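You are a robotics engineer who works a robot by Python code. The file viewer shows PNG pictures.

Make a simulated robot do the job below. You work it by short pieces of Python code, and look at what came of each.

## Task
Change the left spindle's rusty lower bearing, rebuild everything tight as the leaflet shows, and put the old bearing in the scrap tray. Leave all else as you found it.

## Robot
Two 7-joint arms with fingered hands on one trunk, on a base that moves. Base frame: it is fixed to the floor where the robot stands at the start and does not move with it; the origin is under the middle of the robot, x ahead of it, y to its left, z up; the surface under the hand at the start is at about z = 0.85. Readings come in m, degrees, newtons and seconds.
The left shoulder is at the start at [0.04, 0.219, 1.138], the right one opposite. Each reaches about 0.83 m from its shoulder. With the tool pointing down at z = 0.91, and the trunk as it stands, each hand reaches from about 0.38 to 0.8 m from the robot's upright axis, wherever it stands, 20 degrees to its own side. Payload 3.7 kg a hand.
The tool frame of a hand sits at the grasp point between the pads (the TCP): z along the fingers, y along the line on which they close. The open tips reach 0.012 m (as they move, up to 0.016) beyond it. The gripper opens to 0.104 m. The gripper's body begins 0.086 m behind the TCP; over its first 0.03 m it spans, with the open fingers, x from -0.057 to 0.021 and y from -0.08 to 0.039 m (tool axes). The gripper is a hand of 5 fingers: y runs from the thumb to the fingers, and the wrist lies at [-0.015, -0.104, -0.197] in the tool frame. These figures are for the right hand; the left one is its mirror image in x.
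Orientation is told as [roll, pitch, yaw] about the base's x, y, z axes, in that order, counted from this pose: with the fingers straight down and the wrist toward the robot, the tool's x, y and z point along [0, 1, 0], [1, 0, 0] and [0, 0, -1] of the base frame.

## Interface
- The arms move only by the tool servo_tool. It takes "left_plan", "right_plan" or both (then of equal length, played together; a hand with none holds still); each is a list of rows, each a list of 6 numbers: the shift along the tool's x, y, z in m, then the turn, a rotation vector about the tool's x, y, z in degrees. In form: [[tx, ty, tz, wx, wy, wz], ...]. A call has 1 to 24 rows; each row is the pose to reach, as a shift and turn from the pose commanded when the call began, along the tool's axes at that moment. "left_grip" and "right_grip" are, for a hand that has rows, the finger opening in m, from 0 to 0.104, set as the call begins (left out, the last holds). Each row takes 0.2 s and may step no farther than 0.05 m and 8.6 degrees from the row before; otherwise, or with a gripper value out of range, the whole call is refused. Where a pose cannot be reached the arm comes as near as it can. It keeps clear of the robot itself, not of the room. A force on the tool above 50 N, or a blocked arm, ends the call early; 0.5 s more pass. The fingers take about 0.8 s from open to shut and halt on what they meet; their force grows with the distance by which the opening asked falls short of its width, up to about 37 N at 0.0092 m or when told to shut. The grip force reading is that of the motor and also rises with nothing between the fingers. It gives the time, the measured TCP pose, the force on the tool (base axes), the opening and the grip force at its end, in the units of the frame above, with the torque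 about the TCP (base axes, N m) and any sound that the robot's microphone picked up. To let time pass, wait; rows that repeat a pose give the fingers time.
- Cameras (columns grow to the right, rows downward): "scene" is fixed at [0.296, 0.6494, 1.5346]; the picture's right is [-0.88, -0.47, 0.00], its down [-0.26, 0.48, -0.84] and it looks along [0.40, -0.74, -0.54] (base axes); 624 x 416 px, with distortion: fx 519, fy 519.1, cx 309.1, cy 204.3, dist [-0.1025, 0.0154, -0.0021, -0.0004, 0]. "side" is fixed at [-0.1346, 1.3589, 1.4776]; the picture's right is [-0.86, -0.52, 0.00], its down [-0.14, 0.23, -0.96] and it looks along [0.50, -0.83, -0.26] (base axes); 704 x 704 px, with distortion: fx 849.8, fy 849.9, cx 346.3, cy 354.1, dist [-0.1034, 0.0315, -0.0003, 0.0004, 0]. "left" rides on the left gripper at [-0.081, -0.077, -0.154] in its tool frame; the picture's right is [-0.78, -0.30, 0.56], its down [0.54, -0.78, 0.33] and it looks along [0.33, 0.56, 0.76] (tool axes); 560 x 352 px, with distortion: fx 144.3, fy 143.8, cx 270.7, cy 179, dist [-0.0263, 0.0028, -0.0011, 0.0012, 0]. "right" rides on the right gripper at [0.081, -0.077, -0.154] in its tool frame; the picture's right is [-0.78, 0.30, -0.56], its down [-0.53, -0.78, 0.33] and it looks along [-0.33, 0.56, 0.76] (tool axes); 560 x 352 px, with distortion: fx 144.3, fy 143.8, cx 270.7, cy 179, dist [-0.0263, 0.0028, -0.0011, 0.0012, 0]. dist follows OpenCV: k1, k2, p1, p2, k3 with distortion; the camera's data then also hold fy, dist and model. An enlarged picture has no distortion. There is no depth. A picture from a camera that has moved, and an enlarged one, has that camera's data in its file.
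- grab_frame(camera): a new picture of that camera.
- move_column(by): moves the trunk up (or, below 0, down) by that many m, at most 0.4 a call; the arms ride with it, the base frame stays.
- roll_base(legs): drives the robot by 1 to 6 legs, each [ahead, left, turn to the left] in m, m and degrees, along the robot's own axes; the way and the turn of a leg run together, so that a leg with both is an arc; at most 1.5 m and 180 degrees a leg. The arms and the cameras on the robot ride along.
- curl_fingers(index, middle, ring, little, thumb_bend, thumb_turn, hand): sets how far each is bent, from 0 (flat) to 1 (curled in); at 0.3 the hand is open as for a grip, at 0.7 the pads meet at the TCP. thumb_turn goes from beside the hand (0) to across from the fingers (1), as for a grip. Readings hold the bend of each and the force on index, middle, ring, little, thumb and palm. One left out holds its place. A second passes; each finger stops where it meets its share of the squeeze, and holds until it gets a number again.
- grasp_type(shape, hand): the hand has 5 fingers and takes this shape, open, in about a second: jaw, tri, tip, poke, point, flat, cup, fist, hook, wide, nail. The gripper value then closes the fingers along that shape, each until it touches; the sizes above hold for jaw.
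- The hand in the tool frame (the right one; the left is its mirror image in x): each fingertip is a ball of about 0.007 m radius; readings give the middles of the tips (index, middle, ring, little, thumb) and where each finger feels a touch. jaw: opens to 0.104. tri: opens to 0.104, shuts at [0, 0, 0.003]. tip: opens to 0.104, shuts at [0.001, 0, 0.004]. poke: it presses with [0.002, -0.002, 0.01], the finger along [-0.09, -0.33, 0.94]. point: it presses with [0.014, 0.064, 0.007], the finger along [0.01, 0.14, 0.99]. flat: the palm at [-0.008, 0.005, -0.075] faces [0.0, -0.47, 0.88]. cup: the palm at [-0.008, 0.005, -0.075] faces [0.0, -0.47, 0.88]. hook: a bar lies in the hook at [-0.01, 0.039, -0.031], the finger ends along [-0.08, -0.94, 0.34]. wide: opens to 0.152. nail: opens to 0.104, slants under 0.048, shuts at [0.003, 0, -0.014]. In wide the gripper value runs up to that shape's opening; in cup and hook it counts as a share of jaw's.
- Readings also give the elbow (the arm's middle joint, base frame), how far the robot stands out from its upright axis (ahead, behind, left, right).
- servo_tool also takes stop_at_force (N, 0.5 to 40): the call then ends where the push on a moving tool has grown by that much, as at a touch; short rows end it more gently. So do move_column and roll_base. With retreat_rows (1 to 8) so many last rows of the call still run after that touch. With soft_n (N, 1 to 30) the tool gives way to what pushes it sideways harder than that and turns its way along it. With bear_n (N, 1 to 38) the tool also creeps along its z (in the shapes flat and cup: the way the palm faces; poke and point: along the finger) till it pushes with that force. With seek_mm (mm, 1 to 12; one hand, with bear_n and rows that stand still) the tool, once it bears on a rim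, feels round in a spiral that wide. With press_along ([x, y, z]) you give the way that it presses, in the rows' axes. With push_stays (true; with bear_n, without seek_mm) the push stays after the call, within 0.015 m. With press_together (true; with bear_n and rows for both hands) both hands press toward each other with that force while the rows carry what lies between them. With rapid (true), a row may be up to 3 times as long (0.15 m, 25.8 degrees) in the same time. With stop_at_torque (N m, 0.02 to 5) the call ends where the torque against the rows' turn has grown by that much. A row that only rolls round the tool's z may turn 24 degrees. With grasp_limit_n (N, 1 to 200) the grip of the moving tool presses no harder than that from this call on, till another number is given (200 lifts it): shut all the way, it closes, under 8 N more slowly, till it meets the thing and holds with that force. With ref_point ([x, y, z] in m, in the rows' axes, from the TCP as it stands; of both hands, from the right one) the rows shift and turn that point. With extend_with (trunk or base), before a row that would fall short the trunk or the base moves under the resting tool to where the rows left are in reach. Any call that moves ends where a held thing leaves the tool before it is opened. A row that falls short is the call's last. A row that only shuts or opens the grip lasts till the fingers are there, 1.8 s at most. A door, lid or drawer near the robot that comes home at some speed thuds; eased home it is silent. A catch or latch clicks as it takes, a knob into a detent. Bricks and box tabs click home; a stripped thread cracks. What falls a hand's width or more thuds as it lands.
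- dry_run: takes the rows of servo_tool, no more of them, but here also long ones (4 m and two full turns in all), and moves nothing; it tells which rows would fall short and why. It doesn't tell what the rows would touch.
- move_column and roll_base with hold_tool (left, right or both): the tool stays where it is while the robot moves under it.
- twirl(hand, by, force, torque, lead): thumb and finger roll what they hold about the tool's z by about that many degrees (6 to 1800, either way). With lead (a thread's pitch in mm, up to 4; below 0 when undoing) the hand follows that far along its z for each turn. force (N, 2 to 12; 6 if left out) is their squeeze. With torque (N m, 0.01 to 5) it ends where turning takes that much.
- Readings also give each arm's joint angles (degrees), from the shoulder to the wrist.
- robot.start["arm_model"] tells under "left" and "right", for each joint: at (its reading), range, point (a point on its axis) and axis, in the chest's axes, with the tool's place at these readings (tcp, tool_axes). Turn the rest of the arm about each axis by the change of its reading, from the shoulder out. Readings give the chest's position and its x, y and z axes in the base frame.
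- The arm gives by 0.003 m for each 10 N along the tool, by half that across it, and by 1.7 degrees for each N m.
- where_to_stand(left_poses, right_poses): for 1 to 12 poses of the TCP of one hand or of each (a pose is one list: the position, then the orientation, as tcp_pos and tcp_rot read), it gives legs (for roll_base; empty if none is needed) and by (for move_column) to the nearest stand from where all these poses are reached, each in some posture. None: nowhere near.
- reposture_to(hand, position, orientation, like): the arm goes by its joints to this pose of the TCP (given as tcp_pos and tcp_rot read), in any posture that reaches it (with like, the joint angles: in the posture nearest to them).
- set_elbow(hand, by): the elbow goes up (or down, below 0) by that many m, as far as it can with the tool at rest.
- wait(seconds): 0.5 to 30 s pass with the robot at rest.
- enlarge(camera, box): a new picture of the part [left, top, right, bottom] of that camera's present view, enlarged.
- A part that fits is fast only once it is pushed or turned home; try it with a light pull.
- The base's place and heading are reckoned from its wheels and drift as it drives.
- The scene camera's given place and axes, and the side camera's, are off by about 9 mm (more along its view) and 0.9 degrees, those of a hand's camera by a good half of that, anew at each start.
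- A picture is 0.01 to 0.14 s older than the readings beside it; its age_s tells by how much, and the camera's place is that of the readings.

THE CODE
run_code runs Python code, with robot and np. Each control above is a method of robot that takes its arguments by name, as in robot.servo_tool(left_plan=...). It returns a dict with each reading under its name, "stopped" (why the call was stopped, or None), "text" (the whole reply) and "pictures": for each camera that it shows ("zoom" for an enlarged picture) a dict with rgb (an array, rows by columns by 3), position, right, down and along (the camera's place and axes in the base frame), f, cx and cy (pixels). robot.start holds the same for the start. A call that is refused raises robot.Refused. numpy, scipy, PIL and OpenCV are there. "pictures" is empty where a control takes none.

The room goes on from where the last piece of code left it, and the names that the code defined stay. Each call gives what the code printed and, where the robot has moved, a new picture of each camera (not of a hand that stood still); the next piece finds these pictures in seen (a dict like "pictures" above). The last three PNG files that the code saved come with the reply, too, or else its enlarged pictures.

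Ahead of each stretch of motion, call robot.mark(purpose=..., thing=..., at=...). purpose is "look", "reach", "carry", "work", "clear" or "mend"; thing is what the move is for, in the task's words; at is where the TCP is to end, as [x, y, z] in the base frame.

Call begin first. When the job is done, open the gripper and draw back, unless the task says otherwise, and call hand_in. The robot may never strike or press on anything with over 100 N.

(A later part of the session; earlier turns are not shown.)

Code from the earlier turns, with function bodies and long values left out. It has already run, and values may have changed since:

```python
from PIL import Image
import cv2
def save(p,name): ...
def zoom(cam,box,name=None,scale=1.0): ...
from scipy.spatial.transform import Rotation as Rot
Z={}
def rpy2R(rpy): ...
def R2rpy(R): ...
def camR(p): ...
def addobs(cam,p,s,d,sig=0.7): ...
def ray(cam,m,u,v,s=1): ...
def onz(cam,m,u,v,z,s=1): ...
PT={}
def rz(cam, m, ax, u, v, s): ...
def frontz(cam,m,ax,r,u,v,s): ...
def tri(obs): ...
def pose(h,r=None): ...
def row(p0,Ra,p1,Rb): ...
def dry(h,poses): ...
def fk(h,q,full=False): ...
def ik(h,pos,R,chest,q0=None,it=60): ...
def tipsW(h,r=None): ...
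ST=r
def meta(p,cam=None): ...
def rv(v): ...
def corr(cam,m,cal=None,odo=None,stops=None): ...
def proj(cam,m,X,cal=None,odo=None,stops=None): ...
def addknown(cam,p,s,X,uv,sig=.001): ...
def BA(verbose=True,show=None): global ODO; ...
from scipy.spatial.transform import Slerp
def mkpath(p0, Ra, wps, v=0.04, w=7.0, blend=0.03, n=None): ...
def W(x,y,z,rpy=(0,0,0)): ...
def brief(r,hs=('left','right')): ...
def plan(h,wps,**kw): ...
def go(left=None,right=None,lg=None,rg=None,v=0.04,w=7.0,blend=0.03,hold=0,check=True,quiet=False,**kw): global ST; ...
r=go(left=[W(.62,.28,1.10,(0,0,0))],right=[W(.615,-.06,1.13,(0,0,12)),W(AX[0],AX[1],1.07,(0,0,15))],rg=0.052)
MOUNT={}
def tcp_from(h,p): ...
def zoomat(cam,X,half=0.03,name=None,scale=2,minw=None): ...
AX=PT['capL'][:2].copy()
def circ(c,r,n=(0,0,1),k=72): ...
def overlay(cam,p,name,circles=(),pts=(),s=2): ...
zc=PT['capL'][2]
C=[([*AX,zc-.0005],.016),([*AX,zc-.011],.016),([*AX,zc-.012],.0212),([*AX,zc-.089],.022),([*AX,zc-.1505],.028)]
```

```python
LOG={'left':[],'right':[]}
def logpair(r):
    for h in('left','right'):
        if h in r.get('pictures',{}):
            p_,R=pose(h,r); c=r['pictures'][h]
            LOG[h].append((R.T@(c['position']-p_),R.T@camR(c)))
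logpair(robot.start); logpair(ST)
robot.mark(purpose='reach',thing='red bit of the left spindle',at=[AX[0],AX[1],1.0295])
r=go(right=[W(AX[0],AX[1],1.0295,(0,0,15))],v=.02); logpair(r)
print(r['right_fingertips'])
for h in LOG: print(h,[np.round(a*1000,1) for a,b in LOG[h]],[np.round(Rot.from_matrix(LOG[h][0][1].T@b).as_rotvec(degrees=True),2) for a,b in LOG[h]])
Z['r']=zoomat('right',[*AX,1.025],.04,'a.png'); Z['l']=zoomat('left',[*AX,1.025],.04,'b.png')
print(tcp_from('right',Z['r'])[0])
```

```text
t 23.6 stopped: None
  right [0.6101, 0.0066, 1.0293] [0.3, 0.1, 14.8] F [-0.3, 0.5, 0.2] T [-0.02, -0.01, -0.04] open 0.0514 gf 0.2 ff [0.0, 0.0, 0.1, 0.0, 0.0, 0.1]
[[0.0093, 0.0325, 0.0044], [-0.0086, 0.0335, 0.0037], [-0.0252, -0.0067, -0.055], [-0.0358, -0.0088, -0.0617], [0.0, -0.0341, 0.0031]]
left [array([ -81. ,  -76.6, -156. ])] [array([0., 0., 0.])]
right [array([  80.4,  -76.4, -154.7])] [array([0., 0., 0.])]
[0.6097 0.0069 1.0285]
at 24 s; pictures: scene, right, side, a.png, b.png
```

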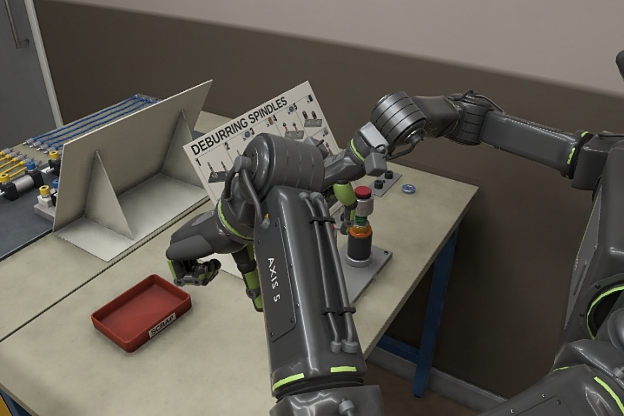

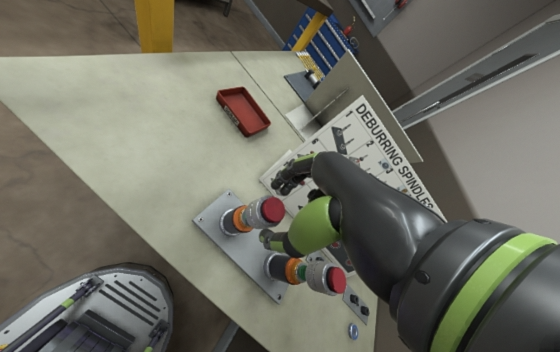

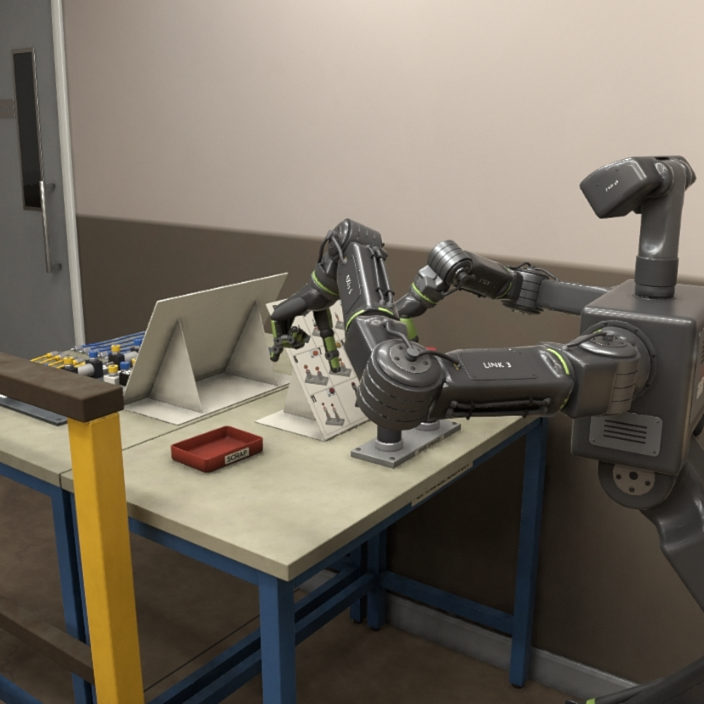

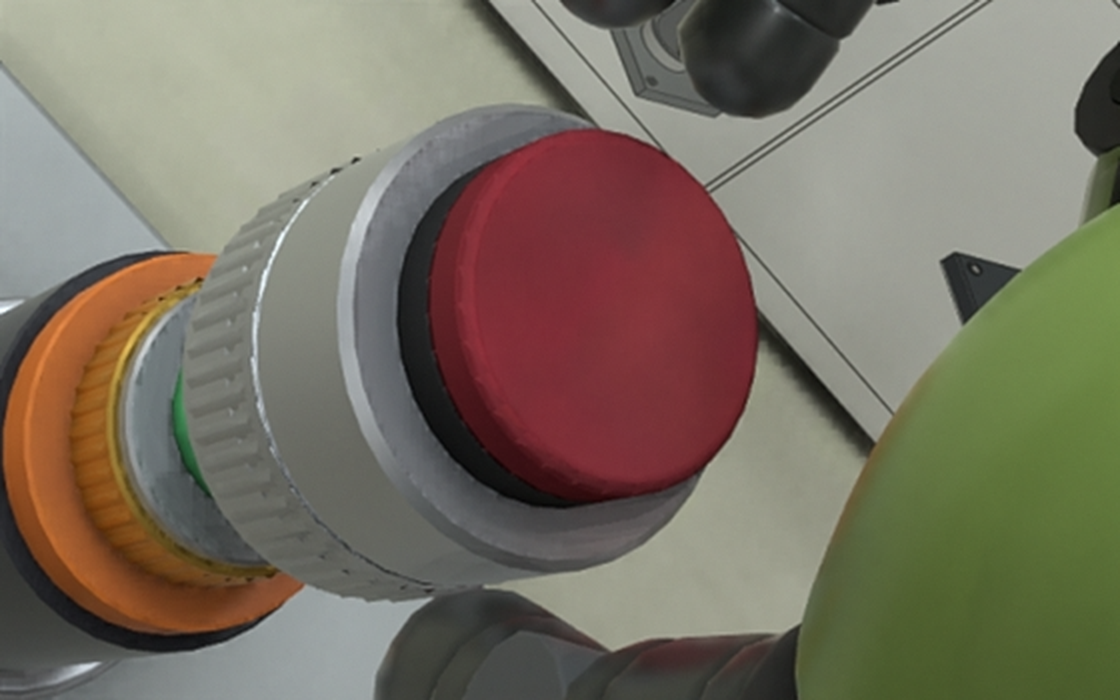

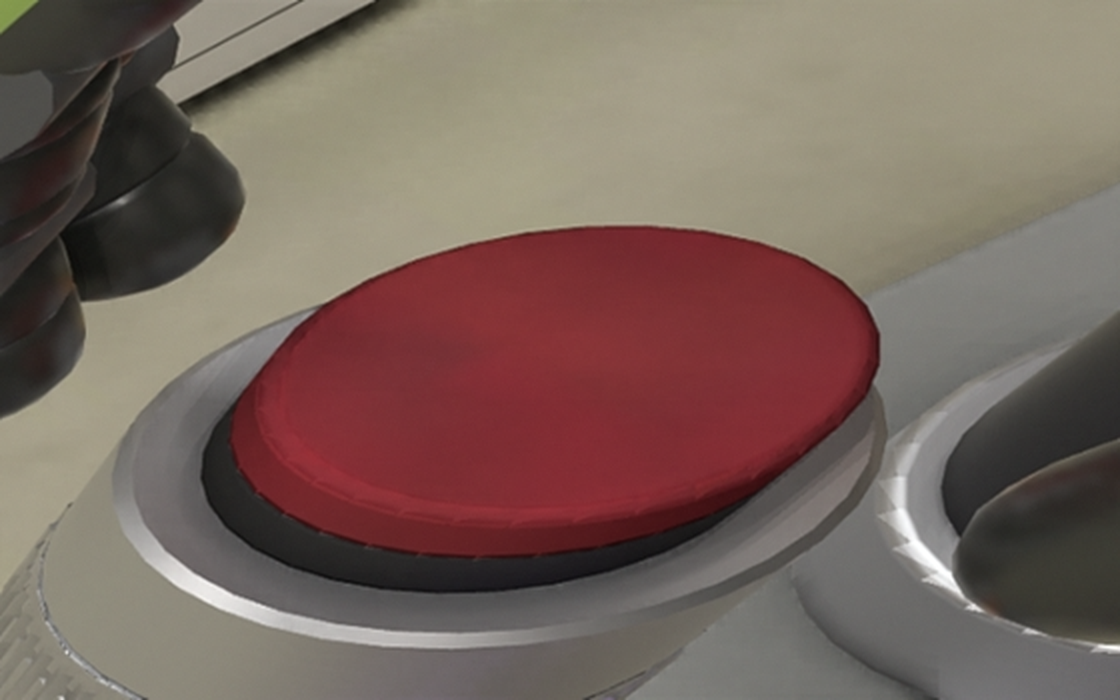

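```python
def logpair(h,r=None):
    r=r or ST; c=robot.grab_frame(camera=h)['pictures'][h]; p_,R=pose(h,r)
    LOG[h].append((R.T@(c['position']-p_),R.T@camR(c))); return c
logpair('right'); logpair('left')
def grip(h,g,lim=None,n=1,**kw):
    global ST
    a={h+'_plan':[[0]*6]*n,h+'_grip':g}
    if lim: a['grasp_limit_n']=lim
    ST=robot.servo_tool(**a,**kw); brief(ST,[h]); print('   tips',ST[h+'_fingertips'][0],ST[h+'_fingertips'][1],ST[h+'_fingertips'][4]); return ST
def rel(h,d,n=2,hold=0,g=None,**kw):
    # straight shift by d (base axes)
    global ST
    p_,R=pose(h); t=R.T@np.array(d,float)
    pl=[list(t*(i+1)/n)+[0,0,0] for i in range(n)]; a={h+'_plan':pl+[pl[-1]]*hold}
    if g is not None: a[h+'_grip']=g
    ST=robot.servo_tool(**a,**kw); brief(ST,[h]); return ST
robot.mark(purpose='work',thing='red bit: pull it out of the chuck',at=[AX[0],AX[1],1.06])
r=grip('right',0.0,20); print(r['text'])
Z['r0']=zoomat('right',[*AX,1.025],.04,'a.png')
```

```text
t 27.6 stopped: None
  right [0.6102, 0.0066, 1.0294] [0.3, 0.1, 14.8] F [0.24, 0.27, 0.39] T [-0.01, -0.03, 0.02] open 0.0268 gf 8.2 ff [2.7, 2.8, 0.1, 0.0, 4.9, 0.1]
   tips [0.0085, 0.0175, 0.0035] [-0.0087, 0.0193, 0.0021] [0.0003, -0.0219, 0.0034]
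time_s: 27.6
left_tcp_pos: [0.6195, 0.2798, 1.1007]
left_tcp_rot: [0.0, 0.1, 0.2]
left_wrist_force: [-0.9, 0.3, -1.1]
left_mean force: [0.02, 0.02, -0.15]
left_torque: [-0.01, 0.01, 0.01]
left_opening: 0.0975
left_grasp_force: 0.2
left_shape: tip
left_bend: [0.31, 0.93, 0.95, 0.96, 0.3, 0.97]
left_finger forces: [0.0, 0.1, 0.0, 0.1, 0.1, 0.1]
left_fingertips: [[-0.001, 0.0579, 0.0021], [0.0089, -0.0038, -0.0465], [0.0255, -0.0068, -0.056], [0.0377, -0.0083, -0.0616], [-0.0006, -0.0599, 0.0013]]
left_joint angles: [96.3, 59.1, -66.6, 106.6, 74.4, -91.0, 44.2]
left_elbow: [0.3354, 0.4811, 1.1633]
right_tcp_pos: [0.6102, 0.0066, 1.0294]
right_tcp_rot: [0.3, 0.1, 14.8]
right_wrist_force: [1.1, 0.2, 0.3]
right_mean force: [0.24, 0.27, 0.39]
right_torque: [-0.01, -0.03, 0.02]
right_opening: 0.0268
right_grasp_force: 8.2
right_shape: tri
right_bend: [0.61, 0.61, 0.96, 0.97, 0.58, 1.0]
right_finger forces: [2.7, 2.8, 0.1, 0.0, 4.9, 0.1]
right_fingertips: [[0.0085, 0.0175, 0.0035], [-0.0087, 0.0193, 0.0021], [-0.0251, -0.0061, -0.0571], [-0.0358, -0.0076, -0.0636], [0.0003, -0.0219, 0.0034]]
right_touch: [[0.0072, 0.0144, 0.0042], [-0.0063, 0.0138, 0.0034], -, -, [0.0003, -0.0157, 0.0036]]
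right_joint angles: [88.3, 20.2, -70.8, 104.0, -121.2, 92.6, -117.2]
right_elbow: [0.4628, -0.31, 1.1356]
right joints allow a turn about the tool's z of: [120.0, -40.0]
trunk travel left (down, up): [-0.375, 0.096]
robot x, y, heading: [0.1192, 0.0022, 0.4]
stands out: [0.569, 0.359, 0.558, 0.375]
chest position: [0.1199, 0.0017, 1.1365]
chest axes: [[1.0, 0.0021, -0.0023], [-0.0021, 1.0, -0.0013], [0.0023, 0.0013, 1.0]]
at 28 s; pictures: scene, right, side, a.png
```

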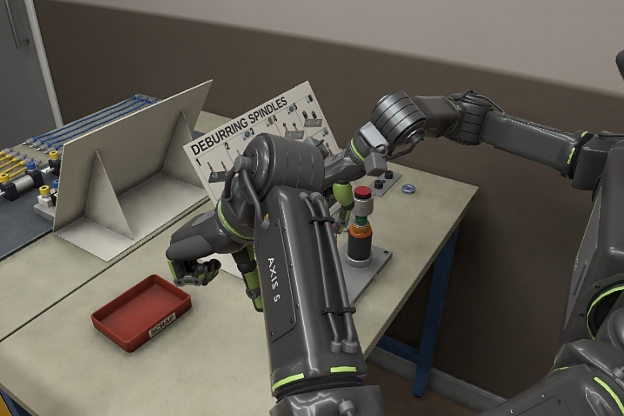

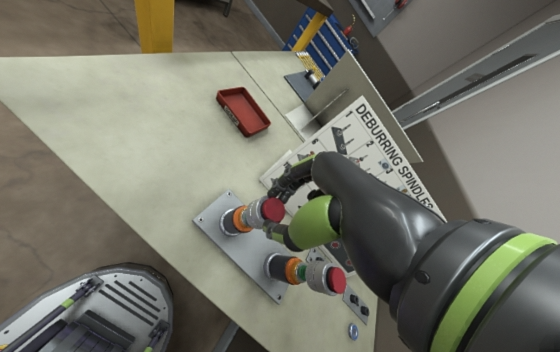

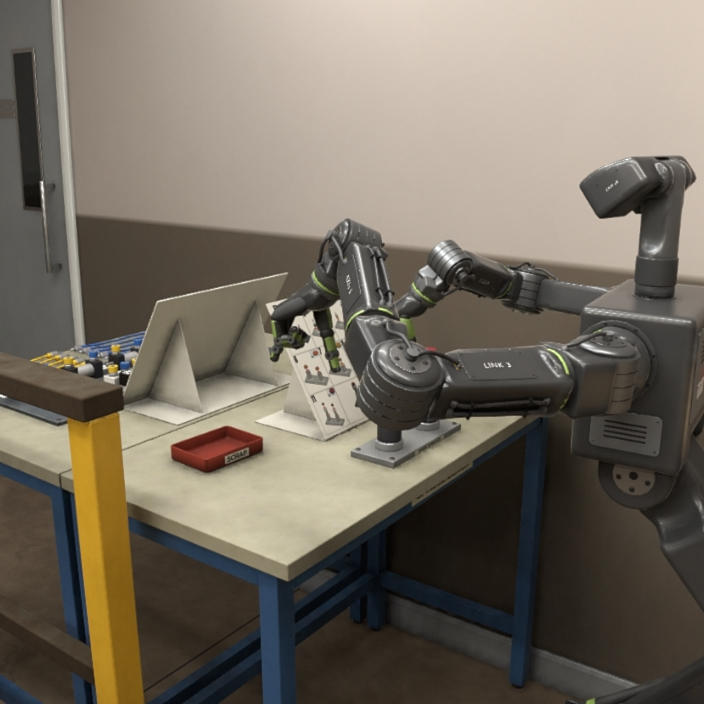

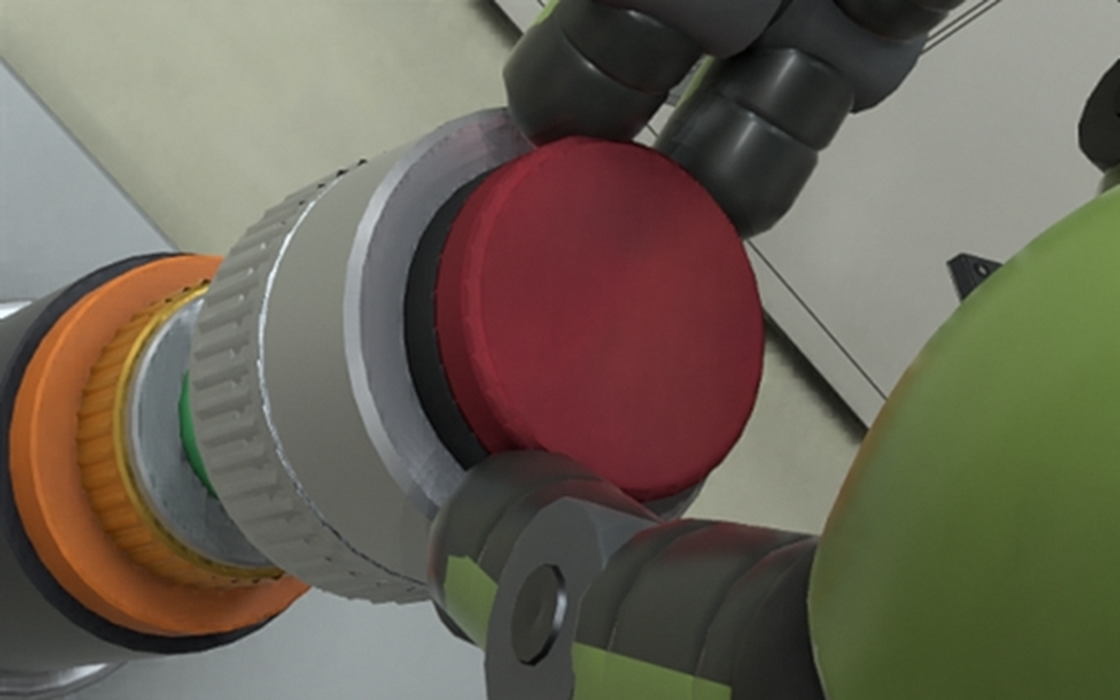

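```python
r=rel('right',[0,0,.008],n=4,stop_at_force=15); print(r.get('right_touch'))
Z['l']=zoomat('left',[*AX,1.025],.04,'b.png')
```

```text
t 30.7 stopped: None
  right [0.6116, 0.0077, 1.0384] [0.4, 0.1, 14.9] F [0.3, 1.0, -0.9] T [0.04, 0.02, 0.03] open 0.0223 gf 20.1 ff [9.5, 9.2, 0.0, 0.1, 17.6, 0.1]
[[0.006, 0.0138, 0.0036], [-0.0067, 0.0143, 0.0024], None, None, [0.0002, -0.0173, 0.0035]]
at 31 s; pictures: scene, right, side, b.png
```

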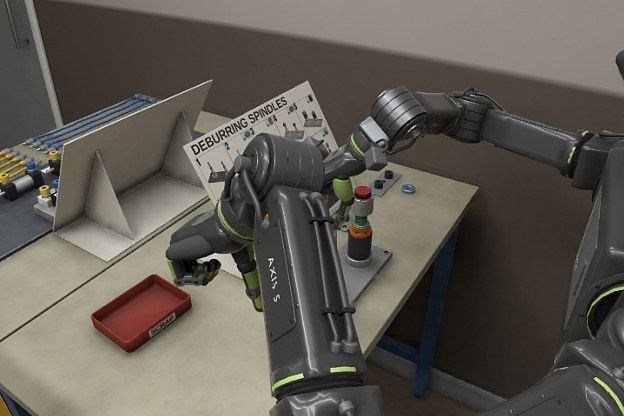

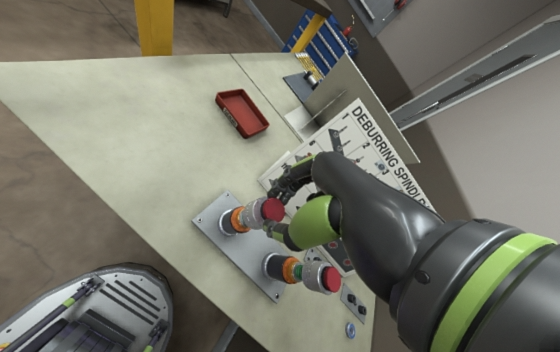

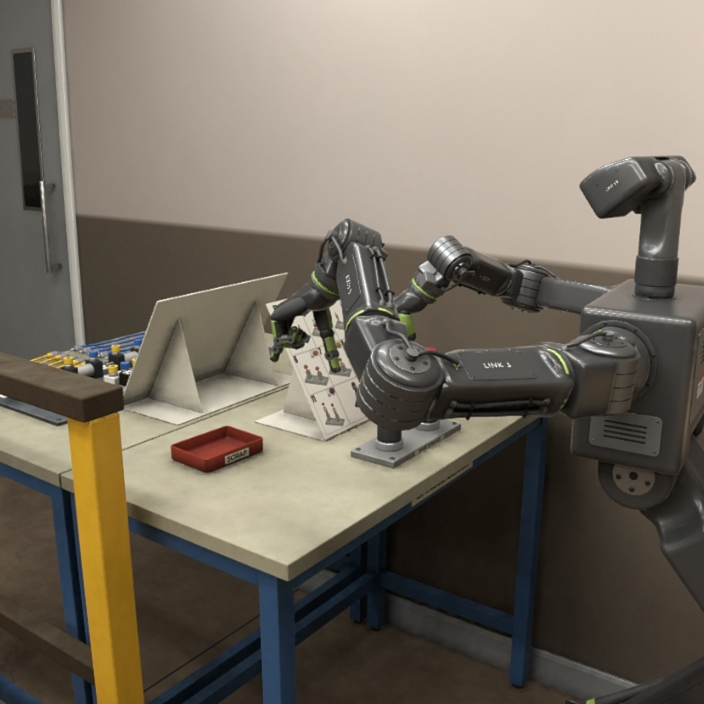

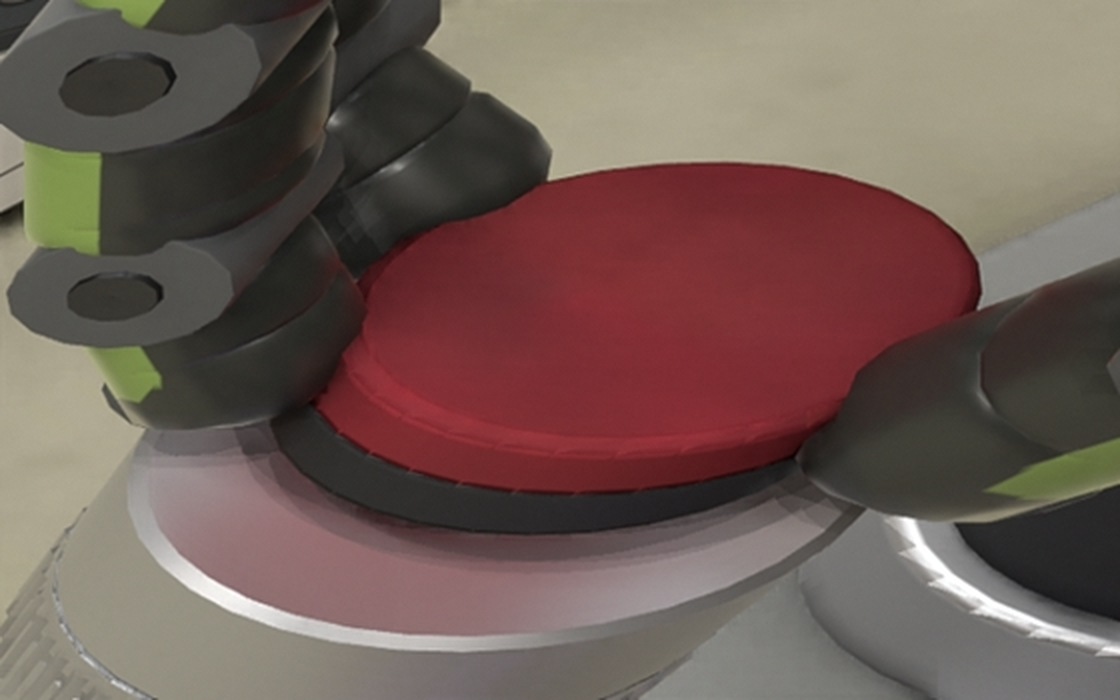

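```python
S1=PT['s1']
robot.mark(purpose='carry',thing='red bit to its socket',at=[S1[0],S1[1],.882])
p_,R=pose('right')
r=go(right=[W(AX[0],AX[1],1.09,(0,0,15)),W(.64,-.25,1.085,(0,0,-12)),W(S1[0],S1[1],.97,(0,0,-30)),W(S1[0],S1[1],.912,(0,0,-30))],v=.042,blend=.04)
print(r.get('right_touch')); logpair('right')
Z['r']=zoomat('right',[S1,S1+[0,0,.04]],.035,'a.png'); Z['l']=zoomat('left',[*AX,1.015],.03,'b.png'); Z['s']=zoomat('scene',[S1,S1+[0,0,.04]],.04,'c.png')
```

```text
t 35.1 stopped: None
  right [0.6784, -0.4419, 0.9122] [0.0, -0.1, -29.8] F [0.4, 0.4, 1.3] T [0.02, 0.0, -0.01] open 0.0224 gf 20.2 ff [8.7, 9.8, 0.0, 0.1, 17.1, 0.1]
[[0.0062, 0.0139, 0.0039], [-0.0066, 0.0129, 0.0025], None, None, [-0.0008, -0.0158, 0.0031]]
at 36 s; pictures: scene, right, side, a.png, b.png, c.png
```

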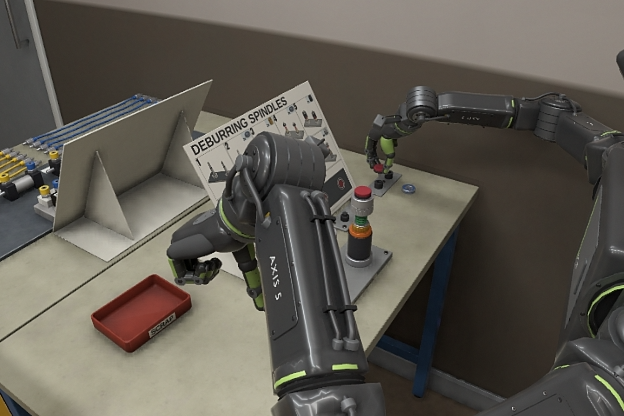

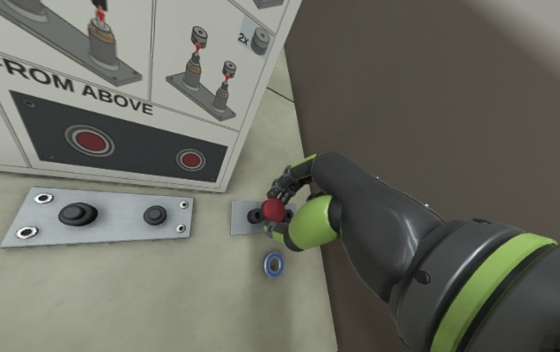

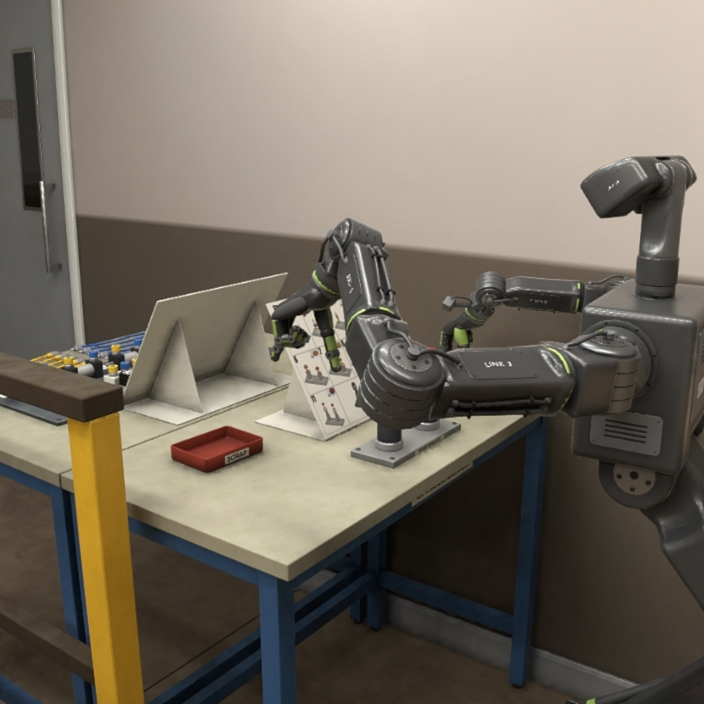

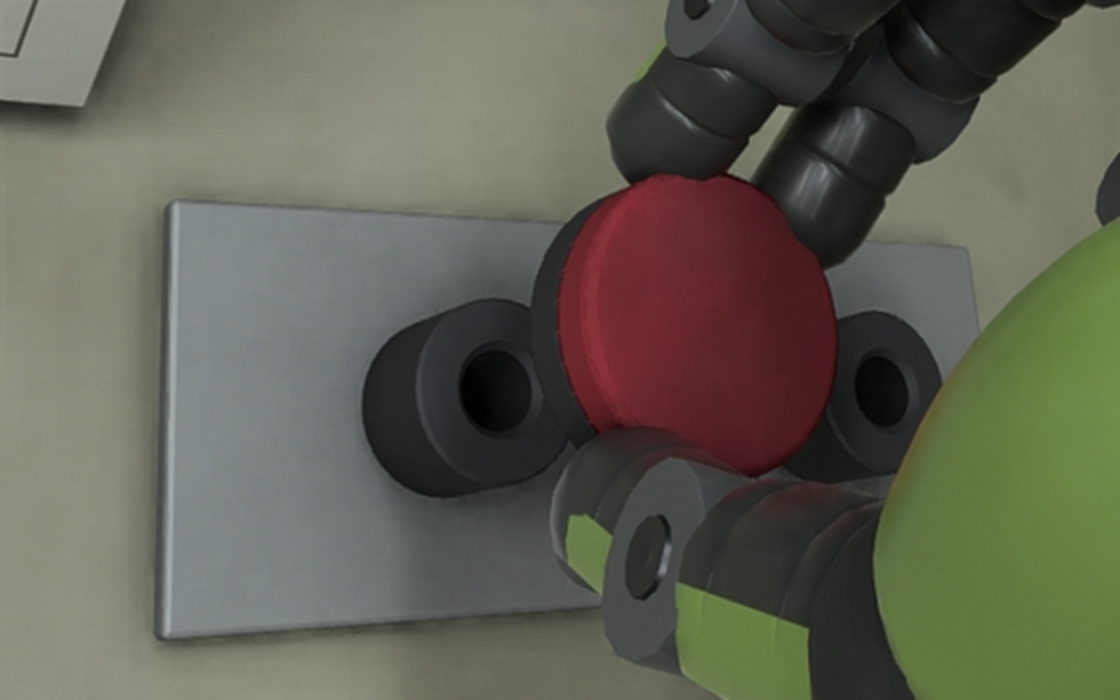

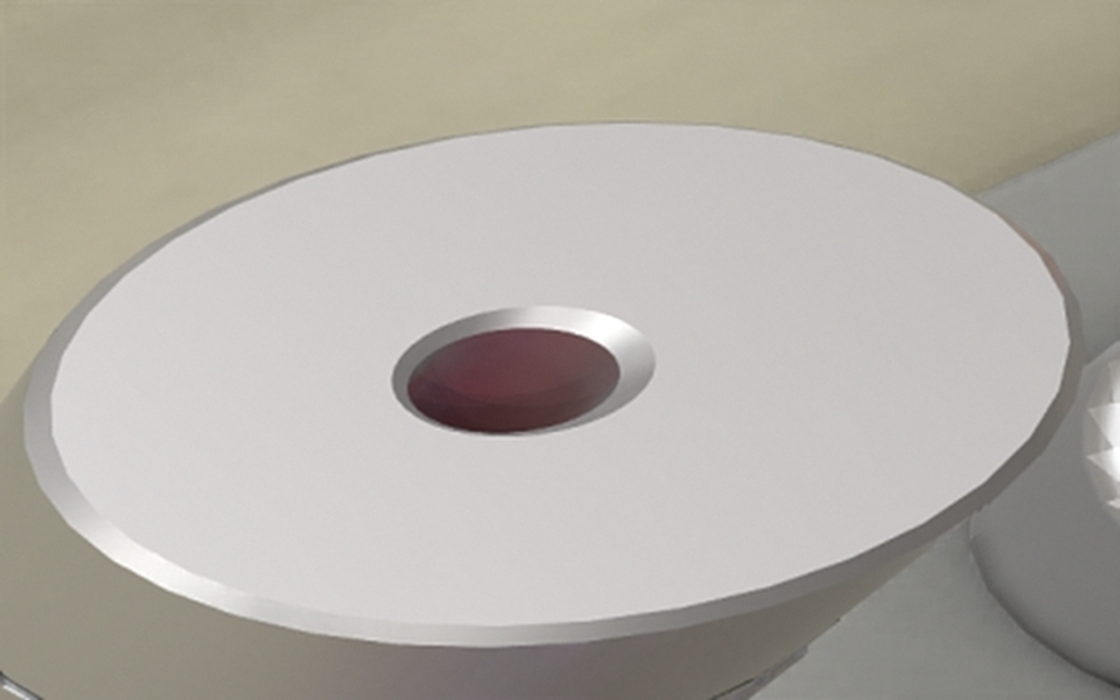

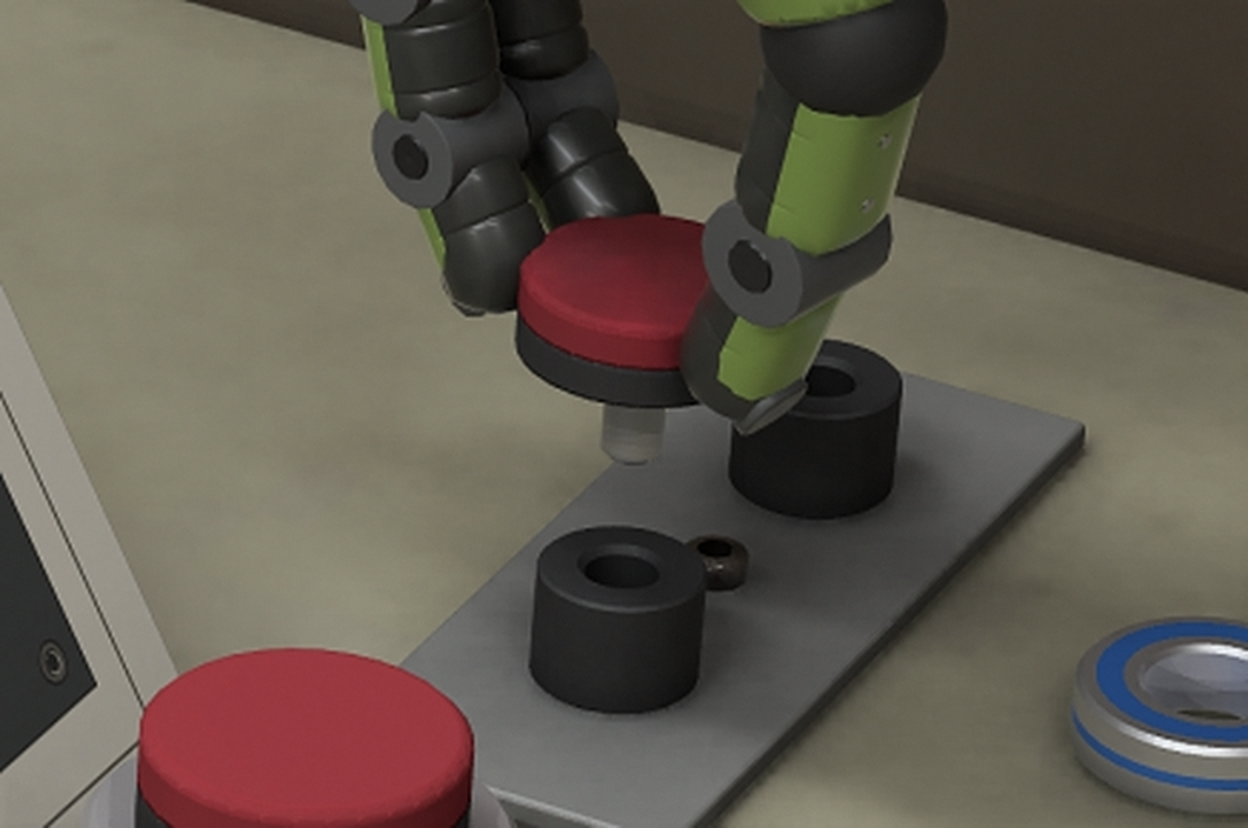

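```python
Z['r2']=zoomat('right',[PT[n] for n in('pFL','pNL','pFR','pNR','p1')],.012,'a.png')
Z['r3']=zoomat('right',PT['nb'],.03,'b.png')
print({n:np.round((proj('right',meta(Z['r2']),PT[n])[0]+.5)*2) for n in('pFL','pNL','pFR','pNR','p1','p2')},(proj('right',meta(Z['r3']),PT['nb'])+.5)*2,(proj('right',meta(Z['r']),[PT['s1'],PT['s2']])+.5)*2)
```

```text
{'pFL': array([265., 251.]), 'pNL': array([167., 441.]), 'pFR': array([1064.,  278.]), 'pNR': array([1046.,  406.]), 'p1': array([436., 326.]), 'p2': array([901., 331.])} [[595.7982 342.7611]] [[494.2663 387.134 ]
 [881.0248 388.3342]]
at 38 s; pictures: a.png, b.png
```

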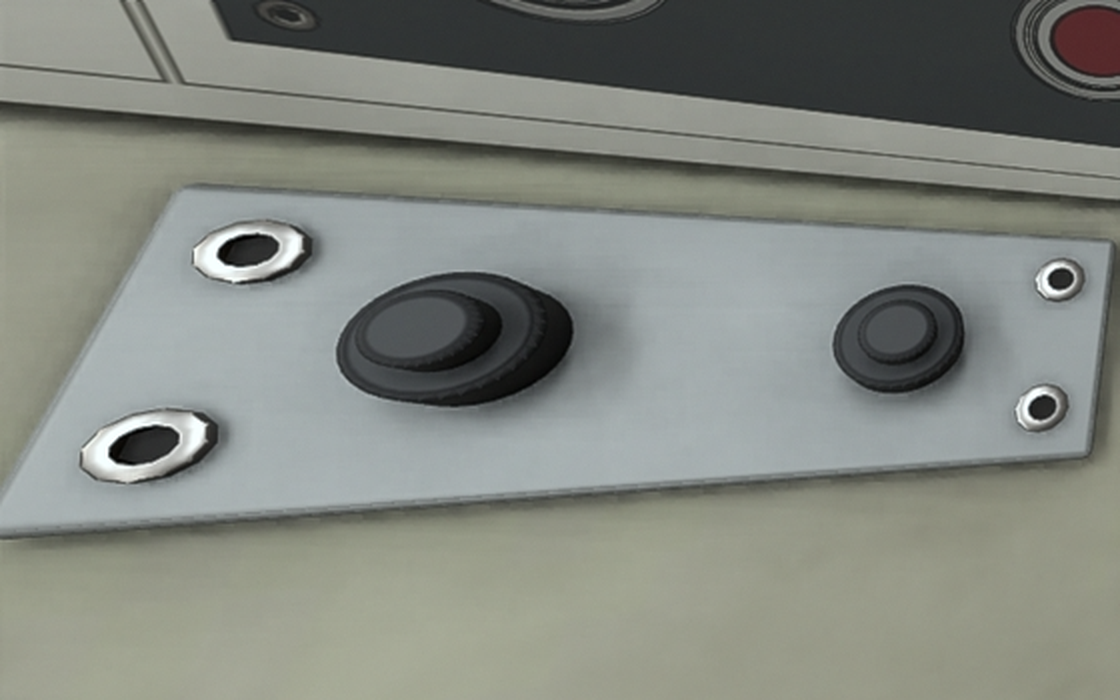

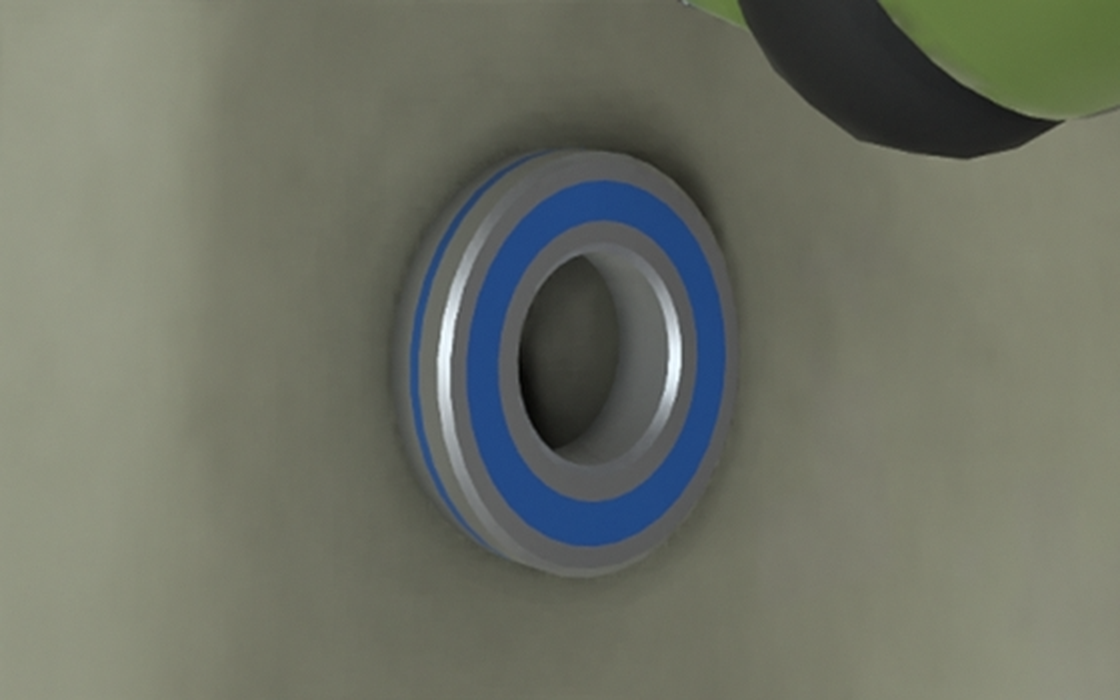

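```python
addobs('right',Z['r'],2,dict(s1=(498,389),s2=(886,389)),1.0)
addobs('right',Z['r2'],2,dict(pFL=(251,249),pNL=(146,444),pFR=(1060,277),pNR=(1043,406),p1=(415,325),p2=(894,330)),1.2)
addobs('right',Z['r3'],2,dict(nb=(600,351)),1.2)
addobs('scene',Z['s'],2,dict(s1=(619,566),ss=(714,547)),1.0)
s=BA(show=['capL','s1','p1','p2','nb','FL'])
X=tri([('right',meta(Z['r']),711,325,2),('scene',meta(Z['s']),644,272,2)]); print('cap top',X,'tcp',pose('right')[0],tcp_from('right',Z['r'])[0])
S1=PT['s1']
C=[(X,.0157),(X-[0,0,.011],.016),(X-[0,0,.023],.004),(S1,.005),(S1,.011)]
overlay('right',Z['r'],'a.png',C); overlay('scene',Z['s'],'b.png',C)
for h in LOG: print(h,[np.round(a*1000,1) for a,b in LOG[h]],[np.round(Rot.from_matrix(LOG[h][0][1].T@b).as_rotvec(degrees=True),2) for a,b in LOG[h]])
```

```text
rms 0.46624328233663503 max 1.493920696991284 known [-0.4  0.7  0.5  0.6  1.3 -0.7  1.7  0.5  0.1 -0.6 -0.   0.3  0.5 -0.2  0.2  0.7  0.6  0.5 -1.   0.6 -1.2 -0.8]
scene [-3.1  3.7 -3.2] [ 0.11  0.13 -0.08] sd [1.6 1.3 2.1]
side [-4.5  5.3 -0.2] [-0.04 -0.8  -0.34] sd [2.8 2.4 3.5]
left [ 0.4 -5.6 -9.8] [ 0.3   0.14 -0.41] sd [0.7 0.8 0.8]
right [-2.5 -5.1  5.4] [-0.24 -0.61  0.63] sd [0.6 0.5 0.7]
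odo [-0.0009 -0.0015  0.0015] [0.0007 0.0009 0.0014]
FL [0.653  0.0534 0.866 ] [0.7 0.7 0.9]
capL [0.6106 0.0071 1.0297] [0.6 0.6 0.6]
nb [ 0.6057 -0.464   0.8615] [0.6 0.9 1. ]
p1 [ 0.6911 -0.2616  0.875 ] [0.6 0.7 0.9]
p2 [ 0.6865 -0.3174  0.8749] [0.6 0.7 0.9]
s1 [ 0.6778 -0.4386  0.8714] [0.6 0.9 0.9]
cap top [ 0.6783 -0.4402  0.9137] tcp [ 0.6784 -0.4419  0.9122] [ 0.6787 -0.4406  0.9116]
left [array([ -81. ,  -76.6, -156. ]), array([ -81.4,  -78.3, -154.5])] [array([0., 0., 0.]), array([-0.16, -0.06,  0.05])]
right [array([  80.4,  -76.4, -154.7]), array([  80.8,  -76.8, -153.8]), array([  81.9,  -76.7, -154. ])] [array([0., 0., 0.]), array([ 0.07,  0.07, -0.19]), array([-0.03,  0.02, -0.2 ])]
at 38 s; pictures: a.png, b.png
```

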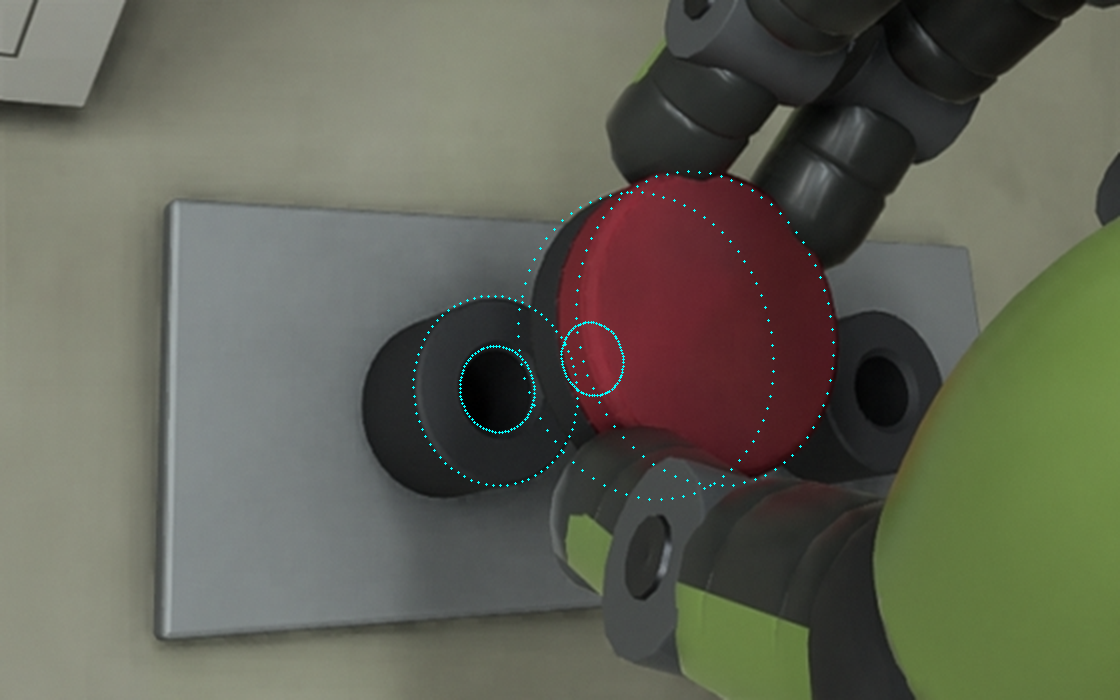

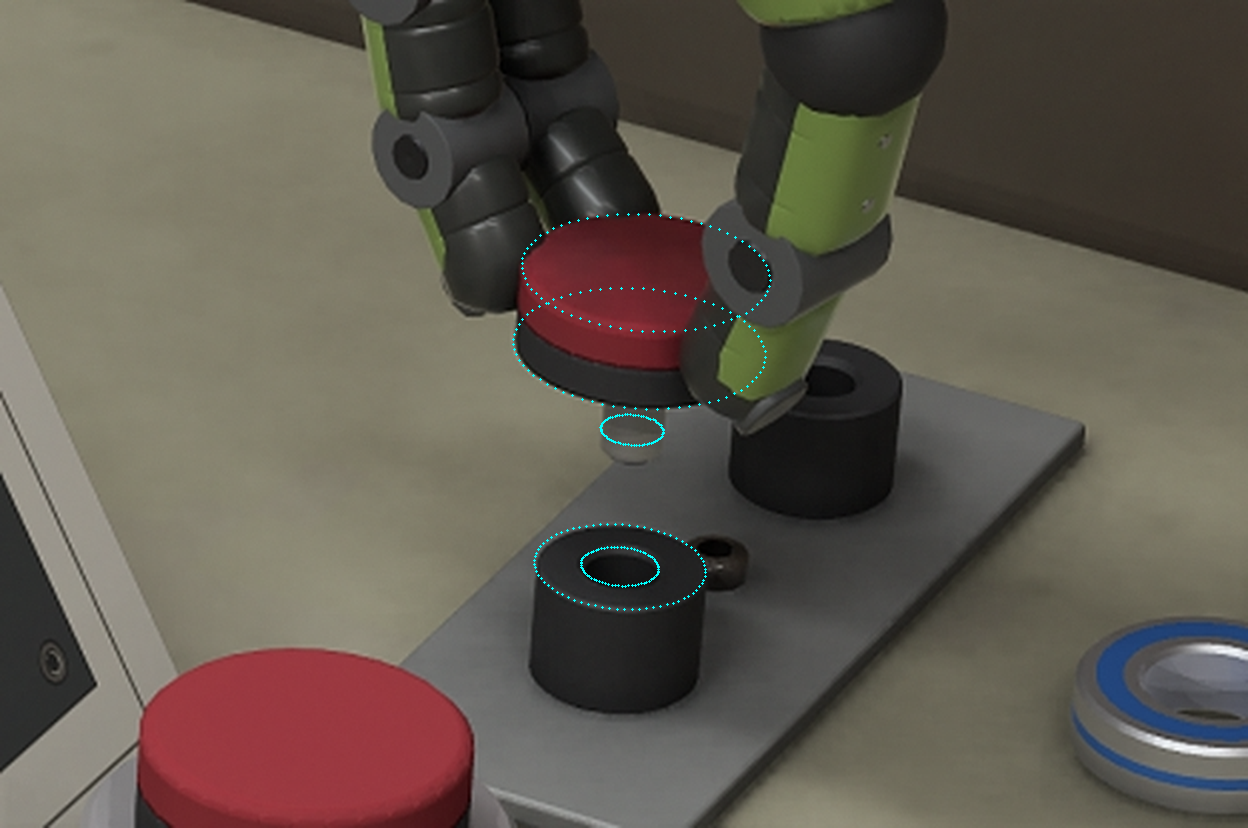

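```python
def steps(h,ds,g=None,**kw):
    # rows given as cumulative shifts in base axes
    global ST
    p_,R=pose(h); a={h+'_plan':[list(R.T@np.array(d,float))+[0,0,0] for d in ds]}
    if g is not None: a[h+'_grip']=g
    ST=robot.servo_tool(**a,**kw); brief(ST,[h]); return ST
d=S1-X
r=steps('right',[[d[0],d[1],-.008],[d[0],d[1],-.02],[d[0],d[1],-.028],[d[0],d[1],-.031],[d[0],d[1],-.0335]],stop_at_force=3)
Z['s']=zoomat('scene',[S1,S1+[0,0,.02]],.04,'c.png')
```

```text
t 42.7 stopped: stopped in row 5 (right hand): the force on the tool changed by as much as was asked; the commanded pose now lies on the row's line, as far along as the tool got
  right [0.679, -0.44, 0.8814] [0.0, -0.1, -29.8] F [0.1, -0.3, 1.4] T [0.03, 0.03, 0.01] open 0.0222 gf 20.0 ff [9.1, 12.0, 0.0, 0.0, 18.5, 0.0]
at 43 s; pictures: scene, right, side, c.png
```

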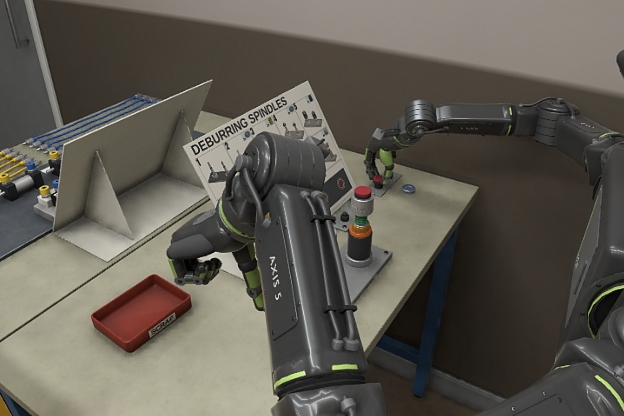

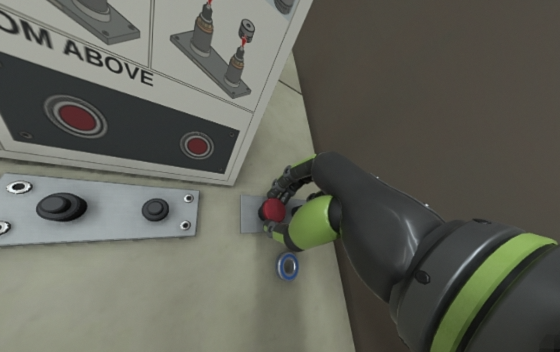

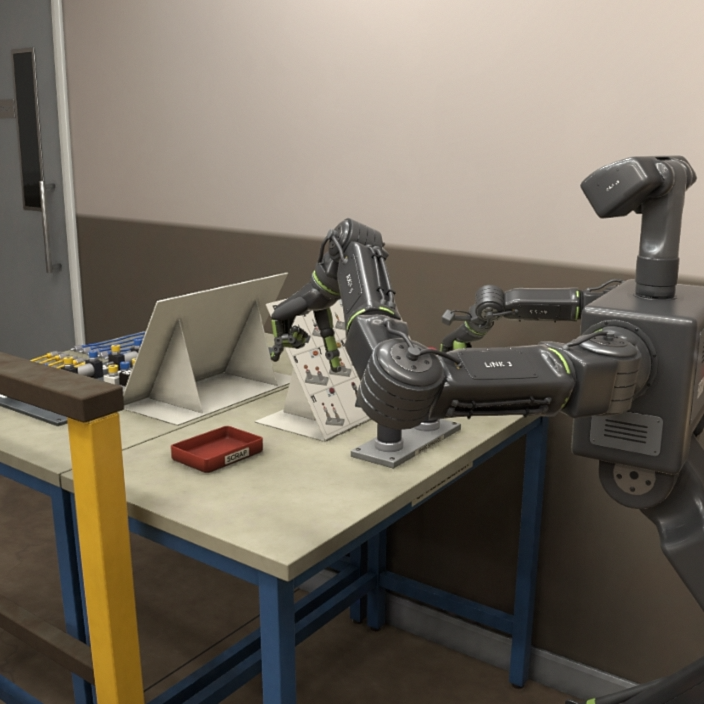

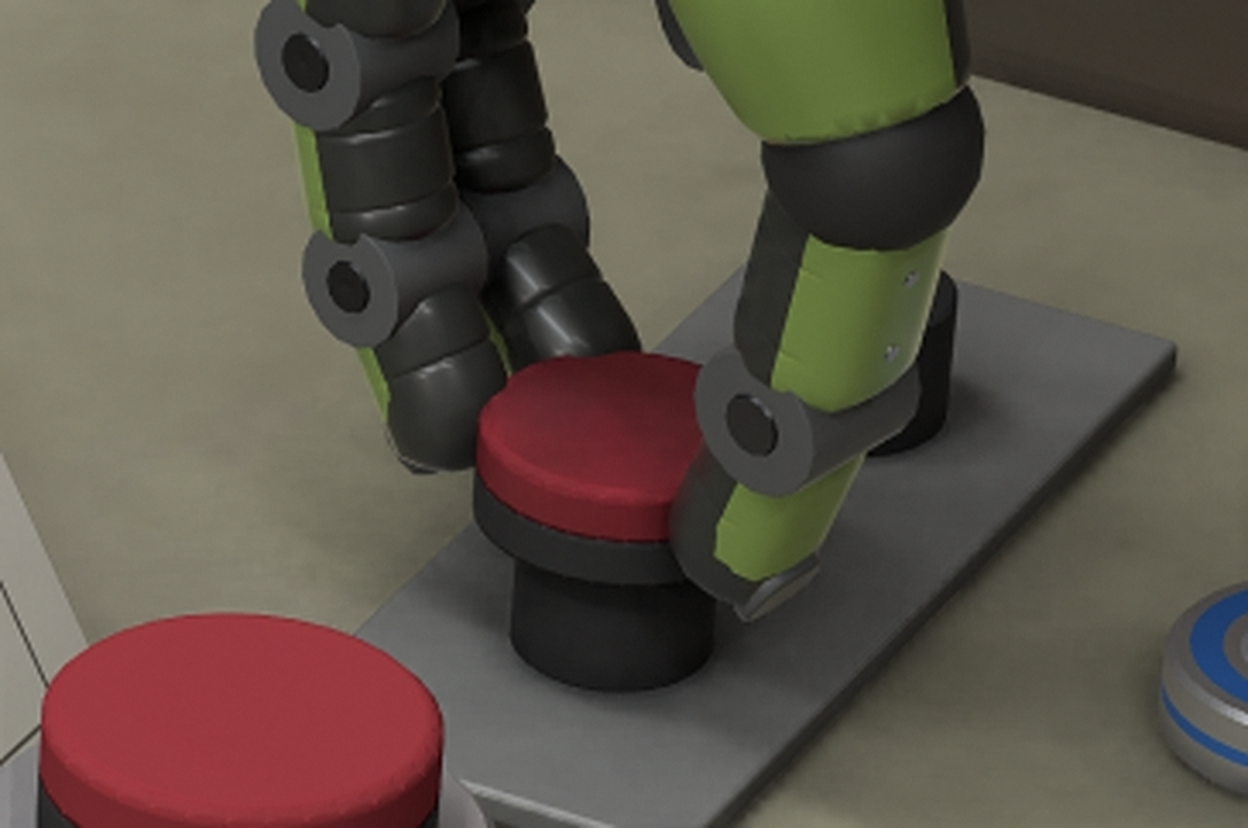

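```python
PLACE={'bit':pose('right')}
zoom('right',[160,0,280,85],'a.png',2)
zoom('left',[340,0,440,70],'b.png',2)
zoom('side',[272,312,322,350],'c.png',1.5)
```

```text
at 45 s; pictures: a.png, b.png, c.png
```

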